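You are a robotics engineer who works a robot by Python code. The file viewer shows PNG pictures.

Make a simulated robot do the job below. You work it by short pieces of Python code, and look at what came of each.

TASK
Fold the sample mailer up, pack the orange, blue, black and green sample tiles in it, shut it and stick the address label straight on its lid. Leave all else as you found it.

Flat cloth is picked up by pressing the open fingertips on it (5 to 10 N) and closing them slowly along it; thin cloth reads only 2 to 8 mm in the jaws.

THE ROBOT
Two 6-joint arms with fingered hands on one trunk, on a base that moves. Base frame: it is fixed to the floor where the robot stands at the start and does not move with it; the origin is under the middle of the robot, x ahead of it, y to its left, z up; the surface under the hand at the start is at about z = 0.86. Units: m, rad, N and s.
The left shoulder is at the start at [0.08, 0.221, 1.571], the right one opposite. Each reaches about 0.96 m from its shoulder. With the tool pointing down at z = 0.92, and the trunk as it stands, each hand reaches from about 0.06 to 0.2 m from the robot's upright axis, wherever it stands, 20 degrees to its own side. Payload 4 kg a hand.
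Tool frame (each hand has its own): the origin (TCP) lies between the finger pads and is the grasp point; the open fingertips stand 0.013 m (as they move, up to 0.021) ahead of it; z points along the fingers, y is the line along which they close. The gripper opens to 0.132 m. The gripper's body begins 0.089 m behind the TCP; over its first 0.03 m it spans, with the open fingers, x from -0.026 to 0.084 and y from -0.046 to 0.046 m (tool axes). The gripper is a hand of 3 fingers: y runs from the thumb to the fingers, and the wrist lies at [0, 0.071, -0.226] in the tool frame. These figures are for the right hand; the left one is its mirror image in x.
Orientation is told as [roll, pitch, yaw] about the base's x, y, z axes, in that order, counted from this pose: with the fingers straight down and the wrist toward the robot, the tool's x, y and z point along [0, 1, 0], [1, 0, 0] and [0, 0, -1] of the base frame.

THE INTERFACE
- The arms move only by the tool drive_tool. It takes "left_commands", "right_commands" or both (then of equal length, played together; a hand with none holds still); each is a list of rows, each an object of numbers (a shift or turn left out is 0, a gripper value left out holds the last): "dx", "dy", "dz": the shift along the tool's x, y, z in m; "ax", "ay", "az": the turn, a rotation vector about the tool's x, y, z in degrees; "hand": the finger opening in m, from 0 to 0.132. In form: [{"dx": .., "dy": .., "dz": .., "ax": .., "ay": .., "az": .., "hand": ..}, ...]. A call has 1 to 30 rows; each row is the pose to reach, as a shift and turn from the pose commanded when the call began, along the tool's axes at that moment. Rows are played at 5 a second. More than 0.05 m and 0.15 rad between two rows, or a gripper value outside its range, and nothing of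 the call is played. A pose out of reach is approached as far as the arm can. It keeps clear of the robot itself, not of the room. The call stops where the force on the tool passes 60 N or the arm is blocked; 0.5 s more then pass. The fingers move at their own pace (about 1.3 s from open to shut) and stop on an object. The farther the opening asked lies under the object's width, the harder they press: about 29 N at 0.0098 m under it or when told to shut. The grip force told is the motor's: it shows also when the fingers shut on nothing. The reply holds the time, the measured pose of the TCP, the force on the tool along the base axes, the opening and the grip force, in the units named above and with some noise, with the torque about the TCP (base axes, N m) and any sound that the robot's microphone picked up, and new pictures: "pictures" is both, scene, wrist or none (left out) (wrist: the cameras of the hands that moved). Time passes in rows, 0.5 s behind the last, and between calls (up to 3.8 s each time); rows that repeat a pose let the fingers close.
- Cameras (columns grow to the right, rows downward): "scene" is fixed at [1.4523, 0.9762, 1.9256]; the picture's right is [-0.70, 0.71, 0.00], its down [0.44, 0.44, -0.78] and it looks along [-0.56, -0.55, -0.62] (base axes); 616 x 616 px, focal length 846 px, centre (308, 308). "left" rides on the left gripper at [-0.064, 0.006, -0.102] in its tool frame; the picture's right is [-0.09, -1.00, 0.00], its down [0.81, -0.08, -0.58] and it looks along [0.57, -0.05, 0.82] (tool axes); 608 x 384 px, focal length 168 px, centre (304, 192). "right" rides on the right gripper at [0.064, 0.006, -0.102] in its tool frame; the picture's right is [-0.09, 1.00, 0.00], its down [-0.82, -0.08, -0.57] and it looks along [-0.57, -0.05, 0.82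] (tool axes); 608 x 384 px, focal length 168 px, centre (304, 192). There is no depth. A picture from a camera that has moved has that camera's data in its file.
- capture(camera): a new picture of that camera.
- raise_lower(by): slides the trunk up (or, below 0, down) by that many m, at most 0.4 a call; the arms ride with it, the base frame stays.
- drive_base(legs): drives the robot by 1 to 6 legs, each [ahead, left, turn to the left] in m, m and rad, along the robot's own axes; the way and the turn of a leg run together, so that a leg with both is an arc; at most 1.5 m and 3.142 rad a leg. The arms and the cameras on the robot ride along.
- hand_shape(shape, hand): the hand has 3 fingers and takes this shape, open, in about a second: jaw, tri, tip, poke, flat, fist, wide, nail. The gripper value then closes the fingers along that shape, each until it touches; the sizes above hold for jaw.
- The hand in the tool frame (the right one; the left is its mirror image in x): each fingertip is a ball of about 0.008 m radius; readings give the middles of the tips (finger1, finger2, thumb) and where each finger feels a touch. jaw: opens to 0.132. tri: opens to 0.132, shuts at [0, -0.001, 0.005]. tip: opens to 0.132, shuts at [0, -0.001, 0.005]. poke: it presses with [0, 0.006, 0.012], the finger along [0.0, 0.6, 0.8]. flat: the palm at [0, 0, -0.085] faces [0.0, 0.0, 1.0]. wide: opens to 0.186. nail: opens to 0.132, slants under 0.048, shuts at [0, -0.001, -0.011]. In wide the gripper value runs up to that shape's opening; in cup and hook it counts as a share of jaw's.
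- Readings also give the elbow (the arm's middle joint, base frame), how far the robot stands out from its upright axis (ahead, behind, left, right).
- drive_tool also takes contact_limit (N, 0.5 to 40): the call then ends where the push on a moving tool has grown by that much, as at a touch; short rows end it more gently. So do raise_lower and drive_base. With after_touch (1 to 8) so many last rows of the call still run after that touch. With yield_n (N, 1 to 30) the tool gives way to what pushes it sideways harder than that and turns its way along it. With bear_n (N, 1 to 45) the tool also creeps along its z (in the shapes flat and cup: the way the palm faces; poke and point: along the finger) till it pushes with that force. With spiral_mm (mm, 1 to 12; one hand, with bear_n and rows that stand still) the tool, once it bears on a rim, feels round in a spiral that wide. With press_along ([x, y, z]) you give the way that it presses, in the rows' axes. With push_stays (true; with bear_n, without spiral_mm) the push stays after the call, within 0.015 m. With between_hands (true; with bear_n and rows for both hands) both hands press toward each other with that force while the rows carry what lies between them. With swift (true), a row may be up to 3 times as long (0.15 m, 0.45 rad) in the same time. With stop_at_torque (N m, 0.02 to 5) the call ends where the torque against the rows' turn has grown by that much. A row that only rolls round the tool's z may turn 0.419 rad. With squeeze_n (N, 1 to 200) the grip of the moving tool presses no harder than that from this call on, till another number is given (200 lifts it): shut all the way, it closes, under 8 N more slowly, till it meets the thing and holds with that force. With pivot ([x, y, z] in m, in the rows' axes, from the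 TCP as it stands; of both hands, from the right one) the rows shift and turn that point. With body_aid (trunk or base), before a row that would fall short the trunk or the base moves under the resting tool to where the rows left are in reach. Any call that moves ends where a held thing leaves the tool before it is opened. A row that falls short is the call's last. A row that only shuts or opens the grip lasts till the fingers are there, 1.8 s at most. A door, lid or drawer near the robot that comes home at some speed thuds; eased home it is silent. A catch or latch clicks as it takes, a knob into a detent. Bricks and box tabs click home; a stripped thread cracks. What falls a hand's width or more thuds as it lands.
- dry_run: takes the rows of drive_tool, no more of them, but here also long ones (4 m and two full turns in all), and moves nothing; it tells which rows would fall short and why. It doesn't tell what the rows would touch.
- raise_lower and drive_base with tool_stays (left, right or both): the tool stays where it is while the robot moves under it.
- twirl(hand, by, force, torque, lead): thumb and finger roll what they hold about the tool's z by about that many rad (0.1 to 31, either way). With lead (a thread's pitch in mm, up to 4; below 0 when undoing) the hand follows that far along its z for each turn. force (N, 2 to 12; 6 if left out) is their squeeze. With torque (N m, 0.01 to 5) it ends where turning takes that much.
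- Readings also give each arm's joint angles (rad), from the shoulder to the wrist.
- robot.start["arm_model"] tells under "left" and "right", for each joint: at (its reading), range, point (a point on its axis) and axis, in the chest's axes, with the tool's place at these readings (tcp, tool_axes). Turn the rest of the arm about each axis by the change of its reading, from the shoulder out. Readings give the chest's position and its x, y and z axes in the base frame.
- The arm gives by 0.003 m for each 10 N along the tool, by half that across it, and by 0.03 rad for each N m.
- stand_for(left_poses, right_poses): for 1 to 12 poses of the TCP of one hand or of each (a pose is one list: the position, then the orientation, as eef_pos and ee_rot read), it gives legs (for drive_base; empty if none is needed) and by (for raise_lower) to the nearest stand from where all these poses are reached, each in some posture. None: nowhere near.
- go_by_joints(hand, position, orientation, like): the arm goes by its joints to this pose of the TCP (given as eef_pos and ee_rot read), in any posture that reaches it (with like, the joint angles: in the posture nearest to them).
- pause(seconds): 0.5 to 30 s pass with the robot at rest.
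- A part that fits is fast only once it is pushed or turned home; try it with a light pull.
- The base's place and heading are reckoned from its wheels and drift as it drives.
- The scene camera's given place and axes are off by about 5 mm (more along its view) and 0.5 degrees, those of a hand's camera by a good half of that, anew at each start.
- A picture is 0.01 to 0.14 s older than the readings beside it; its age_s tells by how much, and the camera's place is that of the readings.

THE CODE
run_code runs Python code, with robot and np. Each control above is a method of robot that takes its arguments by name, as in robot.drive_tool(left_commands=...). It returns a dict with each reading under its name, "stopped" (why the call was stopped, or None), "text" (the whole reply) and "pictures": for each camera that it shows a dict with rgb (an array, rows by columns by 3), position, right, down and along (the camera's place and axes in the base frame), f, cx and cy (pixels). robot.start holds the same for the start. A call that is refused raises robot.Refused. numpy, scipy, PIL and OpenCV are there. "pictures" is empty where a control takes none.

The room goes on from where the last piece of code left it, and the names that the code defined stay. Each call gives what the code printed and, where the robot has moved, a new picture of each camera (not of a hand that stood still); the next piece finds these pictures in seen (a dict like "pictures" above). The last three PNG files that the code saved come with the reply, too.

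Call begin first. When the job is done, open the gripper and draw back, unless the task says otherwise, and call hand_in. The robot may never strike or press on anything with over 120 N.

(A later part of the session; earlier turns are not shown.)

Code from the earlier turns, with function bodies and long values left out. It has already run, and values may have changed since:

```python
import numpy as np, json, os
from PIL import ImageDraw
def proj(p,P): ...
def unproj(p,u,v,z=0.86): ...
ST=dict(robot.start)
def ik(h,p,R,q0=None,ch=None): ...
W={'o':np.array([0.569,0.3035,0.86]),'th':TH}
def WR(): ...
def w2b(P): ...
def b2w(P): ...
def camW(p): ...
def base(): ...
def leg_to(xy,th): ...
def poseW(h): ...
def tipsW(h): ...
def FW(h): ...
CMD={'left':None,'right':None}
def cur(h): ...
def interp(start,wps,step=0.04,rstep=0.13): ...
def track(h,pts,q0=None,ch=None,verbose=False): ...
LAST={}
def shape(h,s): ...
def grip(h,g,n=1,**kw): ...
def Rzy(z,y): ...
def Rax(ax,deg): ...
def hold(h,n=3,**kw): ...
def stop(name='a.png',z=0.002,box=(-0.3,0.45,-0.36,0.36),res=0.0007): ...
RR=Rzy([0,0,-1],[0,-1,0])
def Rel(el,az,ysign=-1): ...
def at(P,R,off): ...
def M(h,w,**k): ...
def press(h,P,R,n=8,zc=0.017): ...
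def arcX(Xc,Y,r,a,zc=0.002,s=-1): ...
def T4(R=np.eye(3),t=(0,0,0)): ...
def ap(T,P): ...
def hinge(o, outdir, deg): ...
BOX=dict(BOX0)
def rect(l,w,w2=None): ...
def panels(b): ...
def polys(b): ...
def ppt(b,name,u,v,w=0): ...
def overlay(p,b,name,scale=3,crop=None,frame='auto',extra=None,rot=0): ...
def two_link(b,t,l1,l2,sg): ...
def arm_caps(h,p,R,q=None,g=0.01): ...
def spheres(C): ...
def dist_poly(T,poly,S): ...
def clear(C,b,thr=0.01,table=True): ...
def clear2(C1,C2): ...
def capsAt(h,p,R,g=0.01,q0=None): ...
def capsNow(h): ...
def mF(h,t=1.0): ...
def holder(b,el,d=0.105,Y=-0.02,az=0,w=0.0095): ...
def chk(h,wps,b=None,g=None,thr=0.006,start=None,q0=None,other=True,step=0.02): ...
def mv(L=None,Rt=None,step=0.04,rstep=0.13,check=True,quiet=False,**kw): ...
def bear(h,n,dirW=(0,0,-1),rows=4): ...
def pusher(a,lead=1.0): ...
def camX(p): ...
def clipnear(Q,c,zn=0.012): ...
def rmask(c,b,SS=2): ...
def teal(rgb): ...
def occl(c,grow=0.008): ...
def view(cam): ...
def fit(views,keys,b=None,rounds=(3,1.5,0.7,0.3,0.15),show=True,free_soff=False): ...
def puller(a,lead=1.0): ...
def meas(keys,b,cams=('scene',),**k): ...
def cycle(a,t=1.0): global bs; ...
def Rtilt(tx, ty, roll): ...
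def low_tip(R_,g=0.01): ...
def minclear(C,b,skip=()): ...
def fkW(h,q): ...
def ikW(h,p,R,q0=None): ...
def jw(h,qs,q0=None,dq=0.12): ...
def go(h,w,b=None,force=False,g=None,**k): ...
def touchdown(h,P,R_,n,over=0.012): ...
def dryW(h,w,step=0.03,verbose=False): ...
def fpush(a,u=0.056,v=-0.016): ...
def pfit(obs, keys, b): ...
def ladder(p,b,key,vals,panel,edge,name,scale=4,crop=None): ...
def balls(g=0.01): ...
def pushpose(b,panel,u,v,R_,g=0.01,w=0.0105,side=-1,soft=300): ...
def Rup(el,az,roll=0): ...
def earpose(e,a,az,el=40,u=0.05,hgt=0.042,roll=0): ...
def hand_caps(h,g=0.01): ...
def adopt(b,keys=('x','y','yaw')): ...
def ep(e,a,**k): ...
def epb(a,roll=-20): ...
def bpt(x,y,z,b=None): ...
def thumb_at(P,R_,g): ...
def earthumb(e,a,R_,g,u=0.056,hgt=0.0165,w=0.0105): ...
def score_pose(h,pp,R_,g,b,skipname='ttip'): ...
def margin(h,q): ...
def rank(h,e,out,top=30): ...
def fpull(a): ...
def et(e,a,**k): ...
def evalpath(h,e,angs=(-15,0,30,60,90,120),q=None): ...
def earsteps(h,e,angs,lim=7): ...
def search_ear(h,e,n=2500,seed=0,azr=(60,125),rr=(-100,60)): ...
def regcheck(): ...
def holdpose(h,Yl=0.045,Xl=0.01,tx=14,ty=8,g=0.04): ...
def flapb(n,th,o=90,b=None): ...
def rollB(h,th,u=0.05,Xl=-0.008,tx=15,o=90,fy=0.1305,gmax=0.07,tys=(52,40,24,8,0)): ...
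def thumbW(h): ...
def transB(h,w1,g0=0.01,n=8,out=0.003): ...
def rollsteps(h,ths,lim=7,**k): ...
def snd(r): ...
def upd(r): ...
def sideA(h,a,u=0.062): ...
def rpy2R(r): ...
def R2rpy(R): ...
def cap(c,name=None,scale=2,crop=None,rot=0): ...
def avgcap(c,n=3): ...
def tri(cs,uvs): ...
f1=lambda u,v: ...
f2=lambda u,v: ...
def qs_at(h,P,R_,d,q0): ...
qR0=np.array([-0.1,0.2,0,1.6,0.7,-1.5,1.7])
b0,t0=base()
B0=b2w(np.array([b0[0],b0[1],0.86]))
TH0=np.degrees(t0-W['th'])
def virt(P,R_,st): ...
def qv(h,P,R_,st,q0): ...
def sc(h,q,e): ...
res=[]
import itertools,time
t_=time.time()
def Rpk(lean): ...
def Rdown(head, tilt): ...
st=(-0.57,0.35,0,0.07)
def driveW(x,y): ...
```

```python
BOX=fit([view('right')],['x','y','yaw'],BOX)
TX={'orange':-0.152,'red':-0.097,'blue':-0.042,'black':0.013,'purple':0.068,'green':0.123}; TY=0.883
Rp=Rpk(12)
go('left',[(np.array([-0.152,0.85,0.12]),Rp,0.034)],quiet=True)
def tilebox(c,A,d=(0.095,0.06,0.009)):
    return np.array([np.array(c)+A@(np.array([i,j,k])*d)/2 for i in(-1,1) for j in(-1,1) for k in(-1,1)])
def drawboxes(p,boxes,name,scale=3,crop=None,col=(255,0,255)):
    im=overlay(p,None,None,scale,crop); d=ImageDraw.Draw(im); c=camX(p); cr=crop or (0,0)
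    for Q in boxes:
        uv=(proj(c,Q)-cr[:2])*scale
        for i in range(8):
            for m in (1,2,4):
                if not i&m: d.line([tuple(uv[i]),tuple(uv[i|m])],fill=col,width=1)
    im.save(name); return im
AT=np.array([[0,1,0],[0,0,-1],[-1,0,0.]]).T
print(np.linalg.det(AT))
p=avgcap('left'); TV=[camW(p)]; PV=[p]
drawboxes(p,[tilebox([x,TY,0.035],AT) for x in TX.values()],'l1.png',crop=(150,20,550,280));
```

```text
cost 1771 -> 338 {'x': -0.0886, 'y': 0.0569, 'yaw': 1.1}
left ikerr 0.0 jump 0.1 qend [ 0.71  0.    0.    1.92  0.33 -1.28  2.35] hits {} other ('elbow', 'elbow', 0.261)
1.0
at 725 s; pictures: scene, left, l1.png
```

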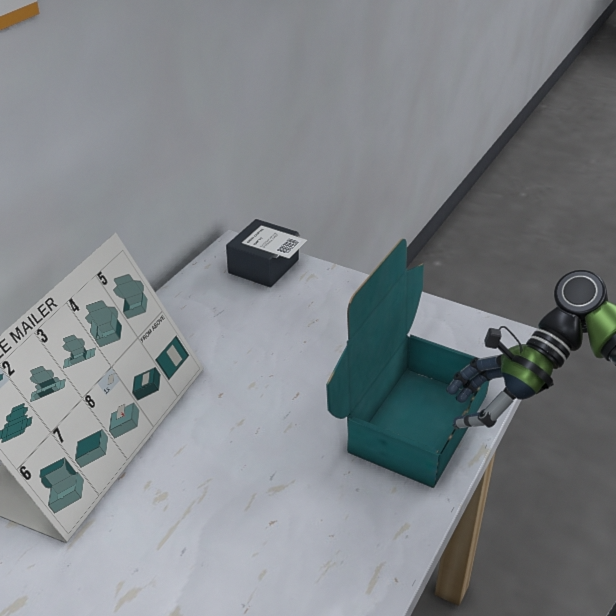

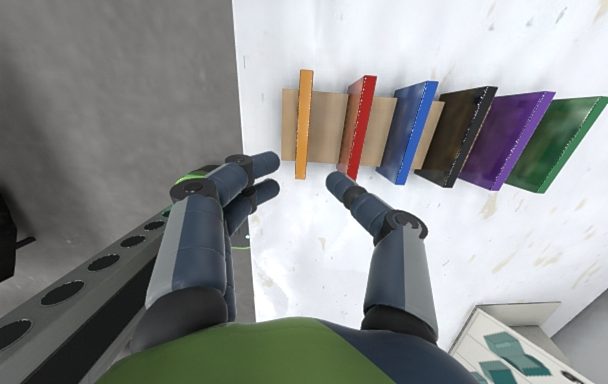

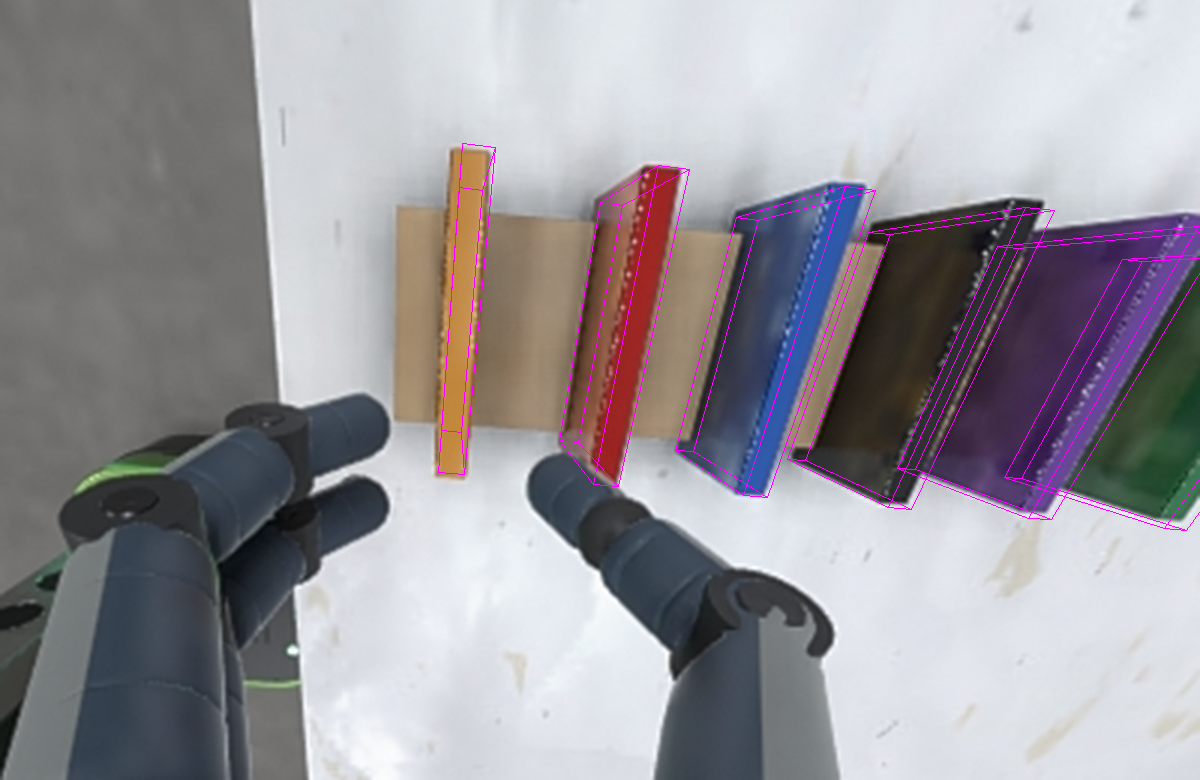

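```python
AT=Rax([0,0,1],1.0)@np.array([[0,1,0],[0,0,-1],[-1,0,0.]]).T
TILES={n_:np.array([-0.153,0.883,0.035])+Rax([0,0,1],1.0)@np.array([0.0548*i,0,0]) for i,n_ in enumerate(['orange','red','blue','black','purple','green'])}
TD=np.array([0.095,0.06,0.0095])
def dbox(C,c,A,d=TD):
    S,nm=spheres(C); L=np.abs((S[:,:3]-c)@A)-d/2; D=np.linalg.norm(np.maximum(L,0),axis=1)+np.minimum(L.max(1),0)-S[:,3]; i=D.argmin(); return nm[i],round(float(D[i]),4)
Rp=Rax([0,0,1],1.0)@Rpk(10)
for g in (0.022,0.028):
    for dep in (0.012,0.016,0.02):
        c=TILES['black']; P=c+[0,0,0.03-dep]-Rp[:,2]*0.005
        C=arm_caps('left',P,Rp,None,g); print(g,dep,[(n_,dbox(C,TILES[n_],AT)) for n_ in ('blue','black','purple')])
```

```text
0.022 0.012 [('blue', ('fmid', 0.0113)), ('black', ('ftip', 0.0057)), ('purple', ('tmid', 0.0095))]
0.022 0.016 [('blue', ('fmid', 0.0103)), ('black', ('ftip', 0.0057)), ('purple', ('tmid', 0.0073))]
0.022 0.02 [('blue', ('fmid', 0.0092)), ('black', ('ftip', 0.0057)), ('purple', ('tmid', 0.0054))]
0.028 0.012 [('blue', ('fmid', 0.0092)), ('black', ('ftip', 0.0087)), ('purple', ('tmid', 0.0075))]
0.028 0.016 [('blue', ('fmid', 0.0081)), ('black', ('ftip', 0.0087)), ('purple', ('tmid', 0.0056))]
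0.028 0.02 [('blue', ('fmid', 0.0071)), ('black', ('ftip', 0.0087)), ('purple', ('tmid', 0.0037))]
at 725 s; pictures: none, as the robot has not moved
```

```python
def pickpose(n_,dep=0.017): return TILES[n_]+[0,0,0.03-dep]-Rp[:,2]*0.005
def pick(n_):
    P=pickpose(n_)
    go('left',[(P+[0,0,0.06],Rp,0.026),(P+[0,0,0.03],Rp,0.026)],quiet=True)
    F0=mF('left',0.5)[0]
    r=M('left',[(P,Rp,0.026)],step=0.005,contact_limit=3,quiet=True)
    if r['stopped']: raise RuntimeError('touch')
    r=grip('left',0.0,3,squeeze_n=22); F=mF('left',0.5); print('closed',ST['left_finger_gap'],ST['left_grip_force'],F)
    return P,F0
def lift(P,F0):
    r=M('left',[(P+[0,0,0.008],Rp)],step=0.002,quiet=True); print('8mm',mF('left',0.6)[0]-F0)
    r=M('left',[(P+[0,0,0.03],Rp)],step=0.004,quiet=True); print('30mm',mF('left',1.0)[0]-F0)
    r=M('left',[(P+[0,0,0.085],Rp)],step=0.015,quiet=True)
P,F0=pick('orange'); 
cap('left','l0.png')
lift(P,F0); cap('left','l.png');
```

```text
left ikerr 0.0 jump 0.06 qend [ 0.79  0.05  0.    1.76  0.39 -1.21  2.27] hits {} other ('elbow', 'elbow', 0.288)
closed 0.0094 22.4 (array([-0.97, -0.23,  0.19]), [[-0.0124, 0.0061, 0.0056], [0.0109, 0.0062, 0.0049], [0.0004, -0.006, 0.0026]])
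8mm [-0.89  0.4  -0.56]
30mm [ 0.21  0.24 -0.5 ]
at 737 s; pictures: scene, left, l0.png, l.png
```

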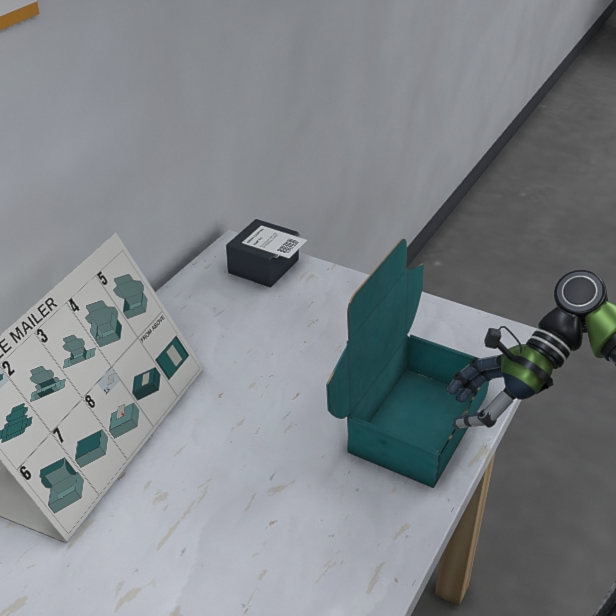

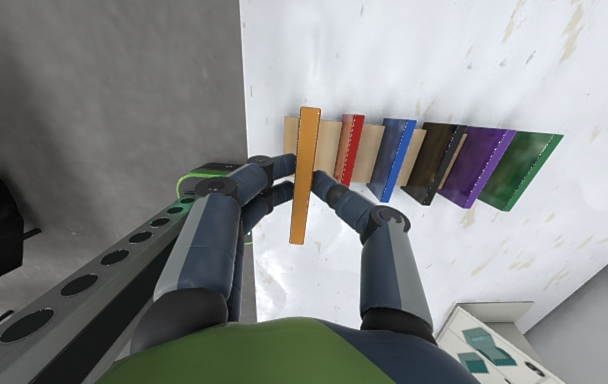

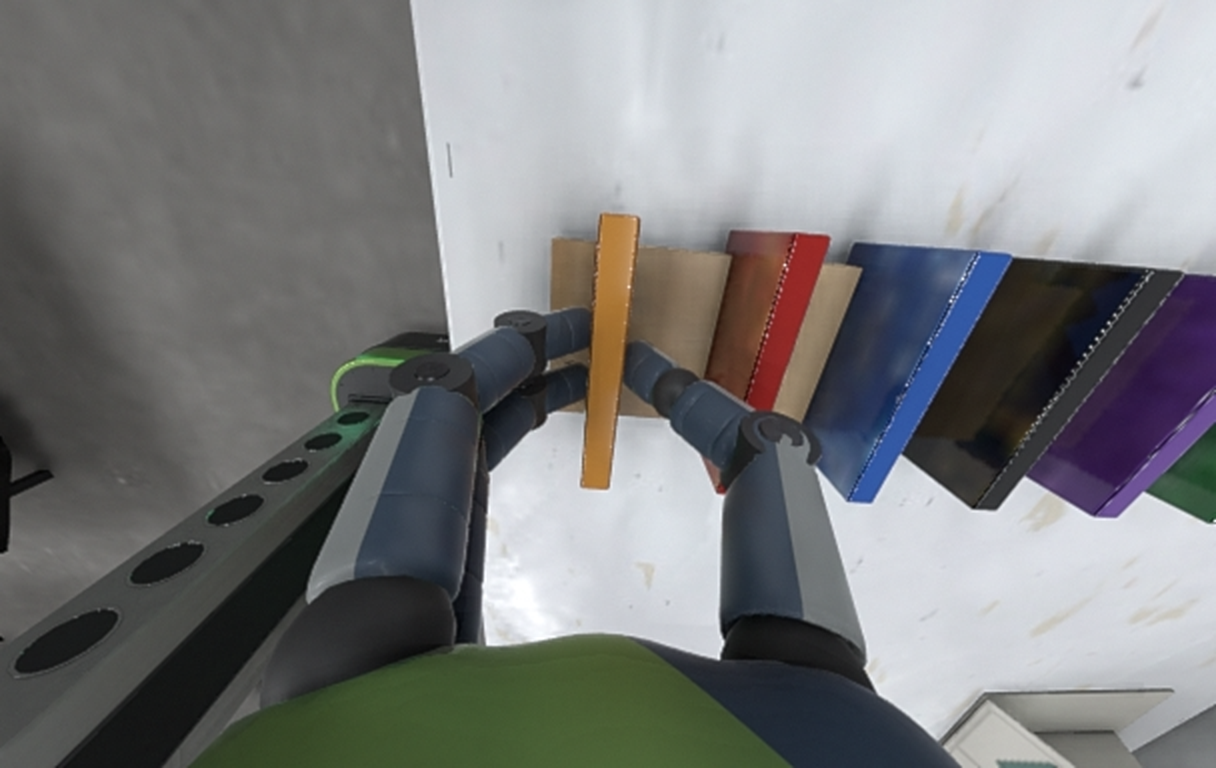

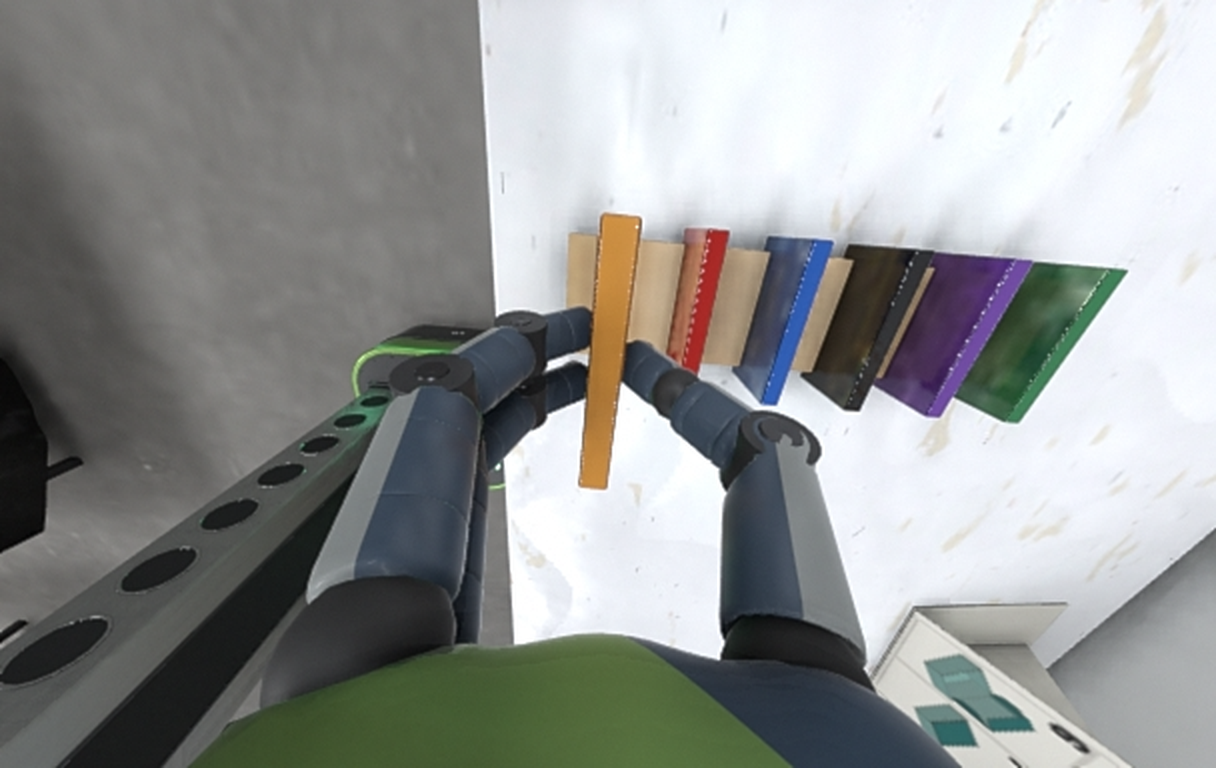

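```python
ALPHA=-12; CH=np.array([-0.04,0.42,0.075])
def Aflat(al): a_=np.radians(al); b_=np.array([np.cos(a_),np.sin(a_),0]); n_=np.array([0,0,1.0]); return np.stack([np.cross(b_,n_),b_,n_],1)
AH=Aflat(ALPHA)
Qh=AH@AT.T; PH=CH+Qh@(pickpose('orange')-TILES['orange']); RH=Qh@Rp
print(PH.round(3),RH.round(2))
def to_hand():
    P,R_=cur('left')
    wp=[(np.array([-0.10,0.74,0.14]),Rel(55,45,1)),(np.array([-0.07,0.58,0.12]),Rax(Rel(30,5,1)[:,2],40)@Rel(30,5,1)),(PH,RH)]
    return wp
wp=to_hand(); 
for w in wp: print(w[1].round(2)[:,1])
chk('left',wp); track('left',interp(cur('left'),wp,0.06,0.3),verbose=True);
```

```text
[-0.057  0.425  0.075] [[ 0.37 -0.    0.93]
 [ 0.93  0.   -0.37]
 [ 0.    1.    0.  ]]
[-0.71  0.71 -0.  ]
[0.25 0.79 0.56]
[-0.  0.  1.]
left ikerr 0.0 jump 0.09 qend [-0.21 -0.33  0.    1.66  0.32 -0.49 -0.4 ] hits {} other ('elbow', 'elbow', 0.207)
[-0.14   0.847  0.138] [ 0.71 -0.    0.    1.97  0.42 -1.31  2.16] 0.0
[-0.126  0.811  0.139] [ 0.64 -0.08  0.    2.03  0.47 -1.26  1.98] 0.0
[-0.113  0.776  0.139] [ 0.56 -0.15  0.    2.07  0.52 -1.22  1.79] 0.0
[-0.1   0.74  0.14] [ 0.49 -0.21  0.    2.09  0.57 -1.18  1.6 ] 0.0
[-0.094  0.708  0.136] [ 0.43 -0.26  0.    2.09  0.62 -1.17  1.34] 0.0
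[-0.088  0.676  0.132] [ 0.38 -0.3   0.    2.09  0.65 -1.19  1.08] 0.0
[-0.082  0.644  0.128] [ 0.33 -0.32  0.    2.07  0.66 -1.21  0.83] 0.0
[-0.076  0.612  0.124] [ 0.28 -0.33  0.    2.05  0.65 -1.25  0.6 ] 0.0
[-0.07  0.58  0.12] [ 0.23 -0.32  0.    2.03  0.62 -1.3   0.39] 0.0
[-0.067  0.541  0.109] [ 0.1  -0.37  0.    1.97  0.54 -1.08  0.17] 0.0
[-0.064  0.502  0.098] [-0.02 -0.38  0.    1.88  0.46 -0.86 -0.02] 0.0
[-0.061  0.463  0.086] [-0.13 -0.37  0.    1.77  0.38 -0.67 -0.21] 0.0
[-0.057  0.425  0.075] [-0.21 -0.33  0.    1.66  0.32 -0.49 -0.4 ] 0.0
at 737 s; pictures: none, as the robot has not moved
```

```python
CH=np.array([-0.02,0.42,0.08]); PH=CH+Qh@(pickpose('orange')-TILES['orange'])
go('left',to_hand(),step=0.03,rstep=0.1,quiet=True)
RR=Rdown(ALPHA-90,6)
PR=CH-RR[:,2]*0.0045   # tip centres on the tile's mid plane
go('right',[(np.array([-0.15,0.25,0.17]),Rtilt(25,0,-90),0.125),(PR+[-0.01,0,0.075],RR,0.125)],quiet=True)
print(ST['left_finger_gap'],LAST['r'].get('left_touch'))
p=avgcap('right'); drawboxes(p,[tilebox(CH,AH,TD)],'r.png',scale=3,crop=(120,40,500,330))
p=cap('left'); drawboxes(p,[tilebox(CH,AH,TD)],'l.png',scale=2);
```

```text
left ikerr 0.0 jump 0.09 qend [-0.19 -0.28  0.    1.64  0.32 -0.52 -0.42] hits {} other ('elbow', 'elbow', 0.207)
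NOT MOVED: left hand would fall short: row 29 (row 29: joint 6 at its end (1 is at the shoulder); short by 0.01 m and 3.735 rad; another posture of the arm reaches the last pose; with body_aid the robot looks for a place from which the rows are in reach)
left fingertips at the last pose, as now bent (base frame): [[0.952, 0.448, 0.951], [0.976, 0.445, 0.951], [0.964, 0.449, 0.928]]
Traceback (most recent call last):
  File "code137", line 2, in <module>
    go('left',to_hand(),step=0.03,rstep=0.1,quiet=True)
    ~~^^^^^^^^^^^^^^^^^^^^^^^^^^^^^^^^^^^^^^^^^^^^^^^^^
  File "code56", line 17, in go
    if ok or force: return M(h,w,**k)
                           ~^^^^^^^^^
  File "code34", line 6, in M
    def M(h,w,**k): return mv(**{'L' if h=='left' else 'Rt':w},**k)
                           ~~^^^^^^^^^^^^^^^^^^^^^^^^^^^^^^^^^^^^^^
  File "code43", line 16, in mv
    if 'fall short' in t: print('NOT MOVED:',t); raise RuntimeError('dry')
                                                 ^^^^^^^^^^^^^^^^^^^^^^^^^
RuntimeError: dry
at 737 s; pictures: scene
```

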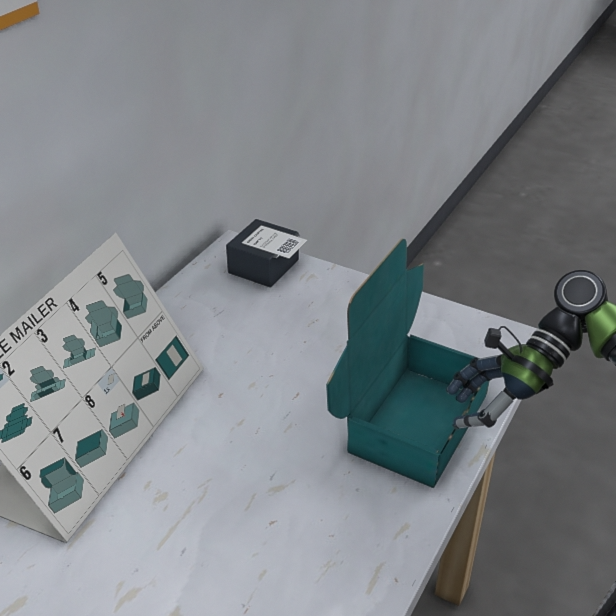

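```python
wp=to_hand()
go('left',wp[:1],step=0.03,rstep=0.1,quiet=True); go('left',wp[1:],step=0.03,rstep=0.1,quiet=True)
RR=Rdown(ALPHA-90,6)
PR=CH-RR[:,2]*0.0045   # tip centres on the tile's mid plane
go('right',[(np.array([-0.15,0.25,0.17]),Rtilt(25,0,-90),0.125),(PR+[-0.01,0,0.075],RR,0.125)],quiet=True)
print(ST['left_finger_gap'],LAST['r'].get('left_touch'))
p=avgcap('right'); drawboxes(p,[tilebox(CH,AH,TD)],'r.png',scale=3,crop=(120,40,500,330))
p=cap('left'); drawboxes(p,[tilebox(CH,AH,TD)],'l.png',scale=2);
```

```text
left ikerr 0.0 jump 0.08 qend [ 0.49 -0.21  0.    2.09  0.57 -1.18  1.6 ] hits {} other ('elbow', 'elbow', 0.22)
left ikerr 0.0 jump 0.09 qend [-0.2  -0.28  0.    1.64  0.32 -0.52 -0.41] hits {} other ('elbow', 'elbow', 0.207)
right ikerr 0.0 jump 0.18 qend [-0.5   0.33  0.    1.62  0.45 -1.41  2.31] hits {} other ('ttip', 'fprox', 0.028)
NOT MOVED: right hand would fall short: row 1, 2, 3, 4, 5, 6, 7, 8, 9, 10, 11 (row 1: the arm would meet the robot's body; short by 0.011 m and 0.052 rad; another posture of the arm reaches the last pose; with body_aid the robot looks for a place from which the rows are in reach)
right fingertips at the last pose, as now bent (base frame): [[0.934, 0.428, 1.015], [0.931, 0.452, 1.012], [0.994, 0.444, 1.016]]
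Traceback (most recent call last):
  File "code138", line 5, in <module>
    go('right',[(np.array([-0.15,0.25,0.17]),Rtilt(25,0,-90),0.125),(PR+[-0.01,0,0.075],RR,0.125)],quiet=True)
    ~~^^^^^^^^^^^^^^^^^^^^^^^^^^^^^^^^^^^^^^^^^^^^^^^^^^^^^^^^^^^^^^^^^^^^^^^^^^^^^^^^^^^^^^^^^^^^^^^^^^^^^^^^
  File "code56", line 17, in go
    if ok or force: return M(h,w,**k)
                           ~^^^^^^^^^
  File "code34", line 6, in M
    def M(h,w,**k): return mv(**{'L' if h=='left' else 'Rt':w},**k)
                           ~~^^^^^^^^^^^^^^^^^^^^^^^^^^^^^^^^^^^^^^
  File "code43", line 16, in mv
    if 'fall short' in t: print('NOT MOVED:',t); raise RuntimeError('dry')
                                                 ^^^^^^^^^^^^^^^^^^^^^^^^^
RuntimeError: dry
at 745 s; pictures: scene, left
```

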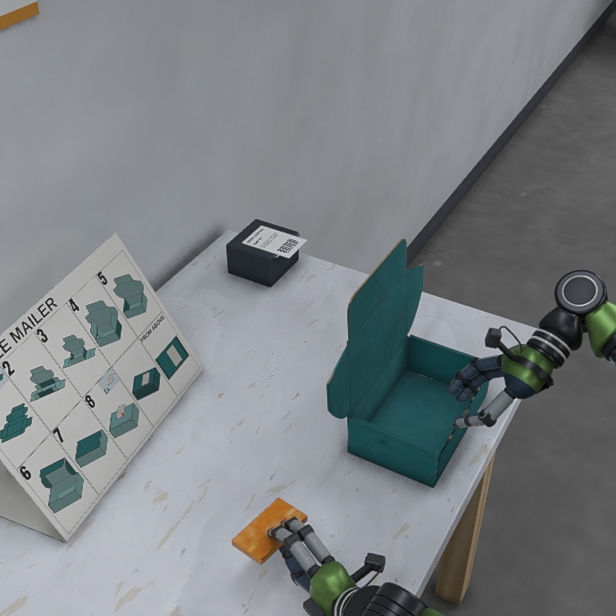

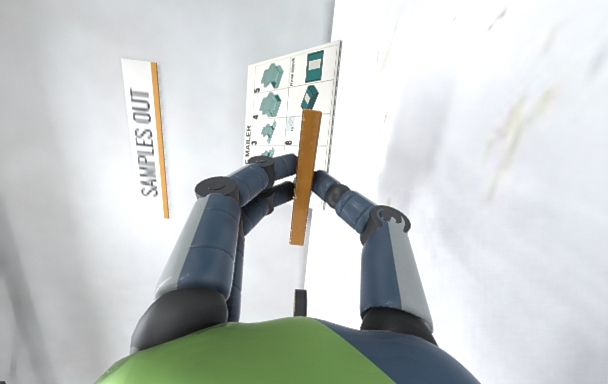

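```python
print(np.round(ST['right_joint angles'],2))
cands=[[(np.array([-0.10,0.12,0.14]),Rel(65,5,-1)),(np.array([-0.09,0.27,0.16]),Rtilt(15,0,-90)),(PR+[-0.01,0,0.075],RR)],
       [(np.array([-0.11,0.11,0.14]),Rel(55,20,-1)),(np.array([-0.09,0.13,0.14]),Rel(72,5,-1)),(np.array([-0.08,0.27,0.16]),Rtilt(12,0,-90)),(PR+[-0.01,0,0.075],RR)]]
for wp in cands:
    ok,q=chk('right',wp,g=0.045); okd=dryW('right',wp)
    if ok and okd: break
print(ok,okd)
```

```text
[ 0.56 -0.39  0.    2.18  1.04 -1.92  0.61]
right ikerr 0.0 jump 0.16 qend [-0.5   0.33  0.    1.62  0.45 -1.41  2.31] hits {} other ('ttip', 'fmid', 0.035)
every row is in reach
True True
at 745 s; pictures: scene
```

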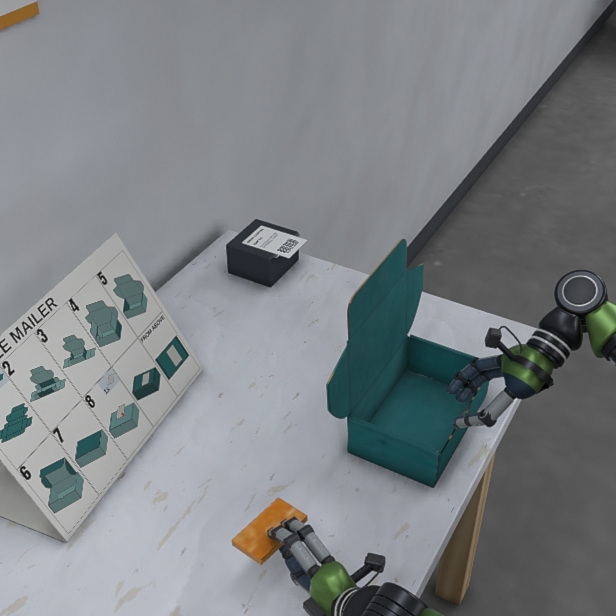

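```python
go('right',wp,step=0.03,quiet=True); grip('right',0.125)
print(ST['left_finger_gap'],LAST['r'].get('left_touch'))
p=avgcap('right'); PV=[p]; drawboxes(p,[tilebox(CH,AH,TD)],'r.png',scale=3,crop=(120,40,500,330))
p=cap('left'); drawboxes(p,[tilebox(CH,AH,TD)],'l.png',scale=2);
```

```text
right ikerr 0.0 jump 0.16 qend [-0.5   0.33  0.    1.62  0.45 -1.41  2.31] hits {} other ('ttip', 'fmid', 0.035)
0.0092 [[-0.0109, 0.0046, 0.0043], [0.0123, 0.0049, 0.0044], [-0.0004, -0.0078, 0.0038]]
at 750 s; pictures: scene, right, left, r.png, l.png
```

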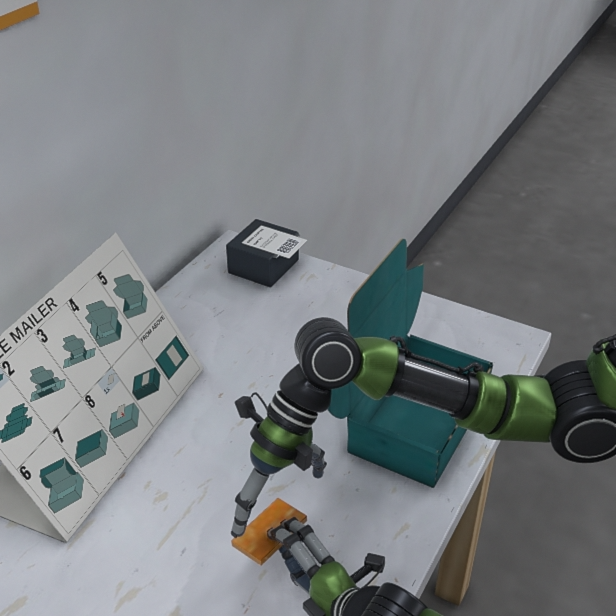

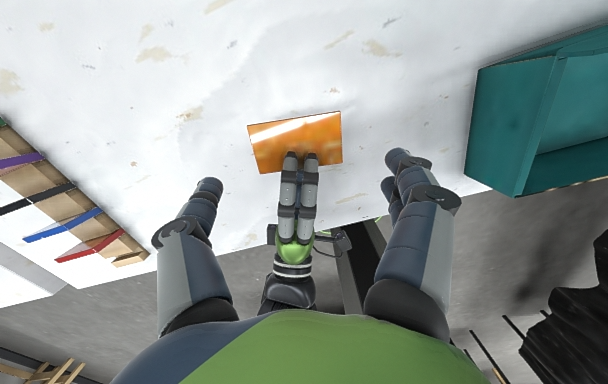

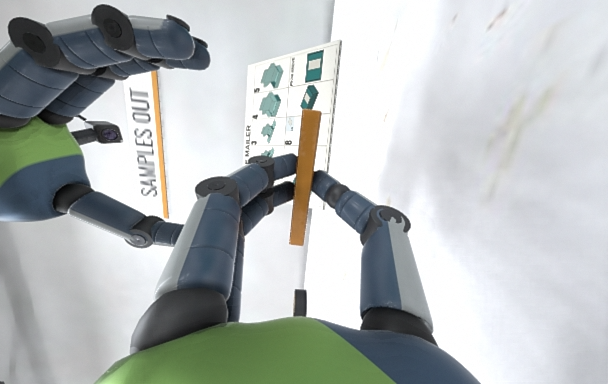

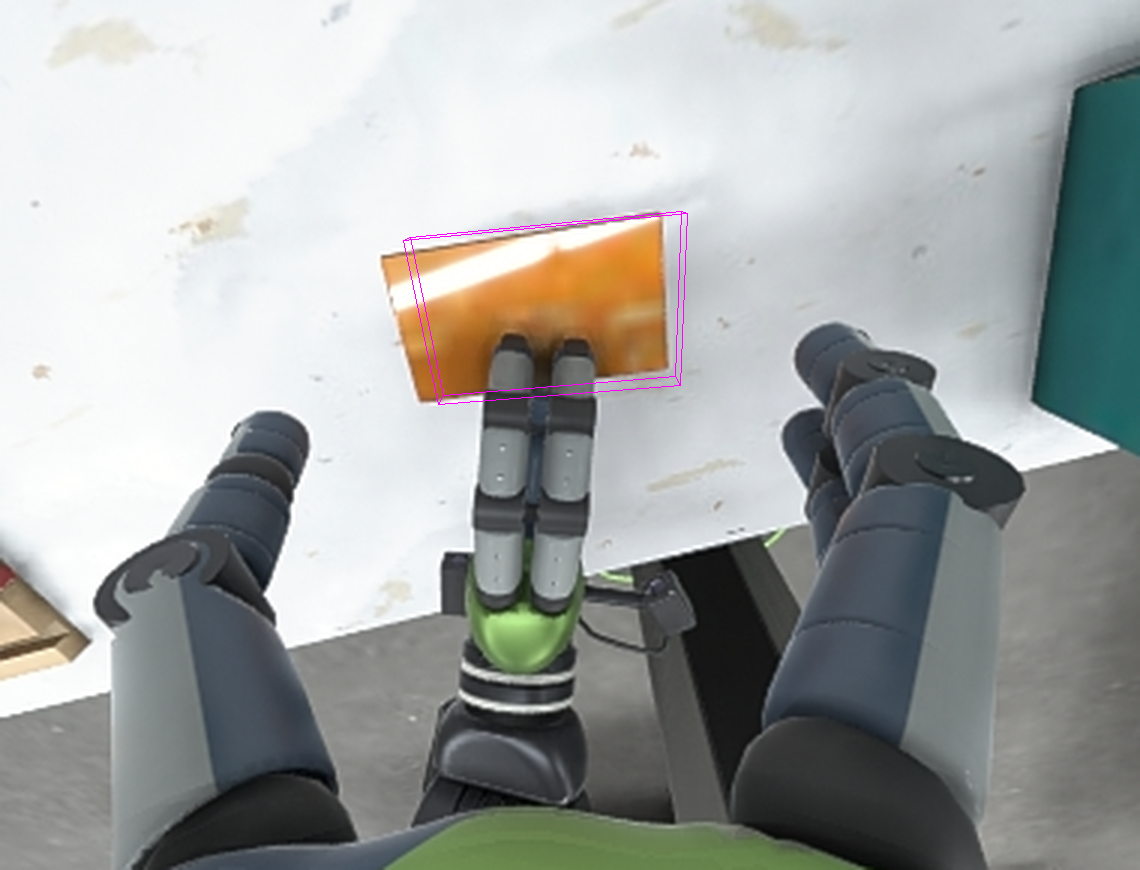

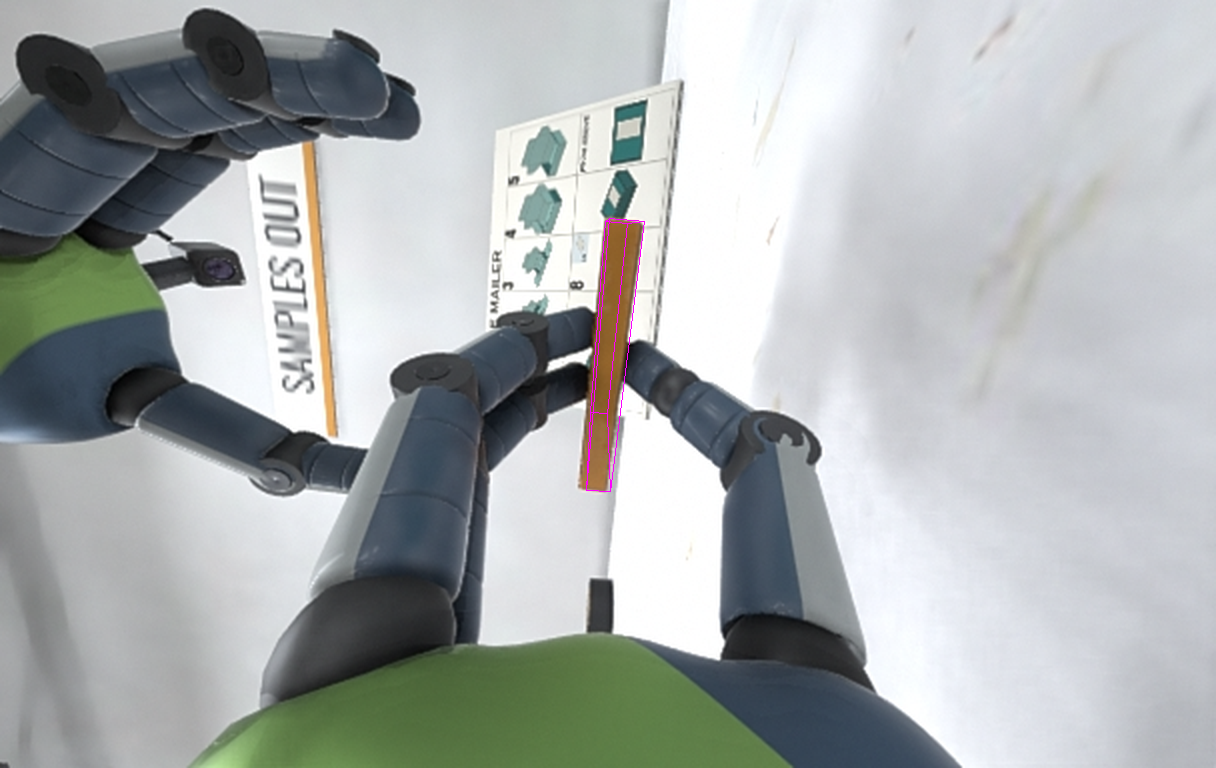

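```python
p=PV[0]; c=camW(p); fr=lambda u,v:(120+u/3,40+v/3)
Q=np.array([unproj(c,*fr(*x),z=0.0858) for x in ((382,257),(661,214),(667,370),(421,403))]); print(Q.round(4),Q.mean(0).round(4))
print('sides',[round(float(np.linalg.norm(Q[i]-Q[i-1])),4) for i in range(4)],'yaw',np.degrees(np.arctan2(*((Q[0]-Q[3])+(Q[1]-Q[2]))[[1,0]])).round(1),(np.degrees(np.arctan2(*((Q[0]-Q[1])+(Q[3]-Q[2]))[[1,0]]))-90).round(1))
print(tipsW('left').round(4),poseW('left')[0].round(4),PH.round(4)); print(tipsW('right').round(4))
overlay(p,None,'r.png',scale=4,crop=(180,80,440,240),extra=list(tipsW('left'))+list(tipsW('right')))
pl=cap('left'); overlay(pl,None,'l.png',scale=3,crop=(100,0,420,280),extra=list(tipsW('left'))+list(tipsW('right')));
```

```text
[[ 0.0167  0.4692  0.0858]
 [ 0.002   0.3758  0.0858]
 [-0.0511  0.3839  0.0858]
 [-0.0367  0.4786  0.0858]] [-0.0173  0.4269  0.0858]
sides [0.0542, 0.0945, 0.0538, 0.0959] yaw -9.3 -8.8
[[-0.0365  0.4119  0.0914]
 [-0.0281  0.4338  0.0913]
 [-0.0339  0.4238  0.068 ]] [-0.0371  0.4244  0.08  ] [-0.0374  0.4246  0.08  ]
[[-0.0319  0.3489  0.1561]
 [-0.0563  0.3523  0.154 ]
 [-0.0149  0.4899  0.1567]]
at 750 s; pictures: r.png, l.png
```

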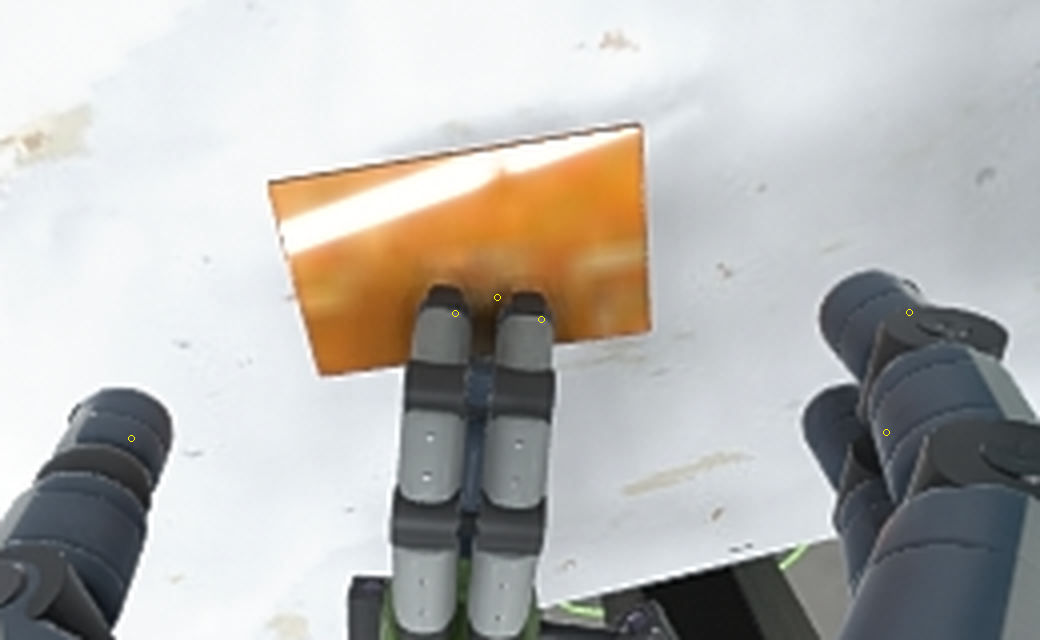

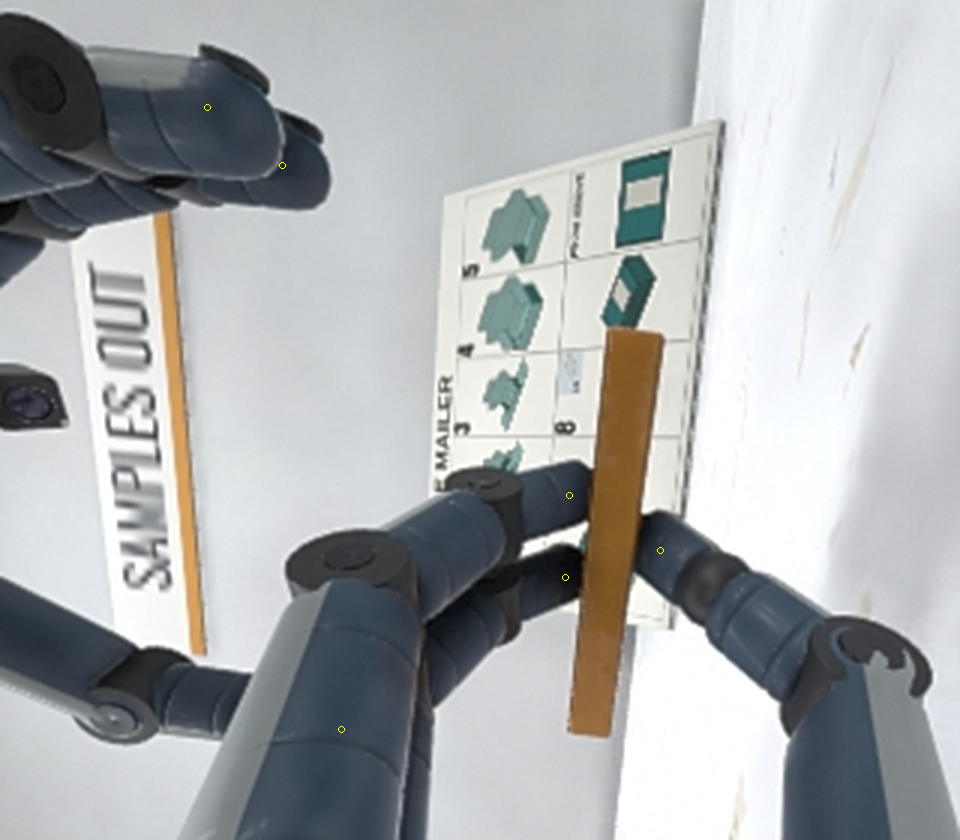

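```python
TD=np.array([0.095,0.055,0.0118])
CT=np.array([-0.0185,0.423,0.079]); RR=Rdown(-99.5,6); PR=CT-RR[:,2]*0.005
go('right',[(PR+[0,0,0.03],RR,0.125)],quiet=True)
r=M('right',[(PR,RR,0.125)],step=0.006,contact_limit=3,quiet=True)
grip('right',0.108,2)
overlay(cap('left'),None,'l0.png',scale=3,crop=(150,0,450,330),extra=list(tipsW('right')))
r=grip('right',0.07,4,squeeze_n=16); print(ST['right_finger_gap'],ST['right_grip_force'],mF('right',0.8),FW('left').round(1)); print(tipsW('right').round(4))
overlay(cap('left'),None,'l.png',scale=3,crop=(150,0,450,330));overlay(cap('right'),None,'r.png',scale=3,crop=(120,40,500,330));
```

```text
right ikerr 0.0 jump 0.06 qend [-0.49  0.34  0.    1.48  0.49 -1.3   2.2 ] hits {} other ('ftip', 'ftip', 0.041)
0.0932 15.9 (array([0.34, 0.35, 0.18]), [[0.0107, 0.0493, 0.0059], [-0.0113, 0.0501, 0.0047], [0.0, -0.0504, 0.0034]]) [ 0.  -0.6 -1.2]
[[-0.0139  0.3668  0.0797]
 [-0.0388  0.3696  0.076 ]
 [-0.0073  0.478   0.078 ]]
at 757 s; pictures: scene, right, left, l0.png, l.png, r.png
```

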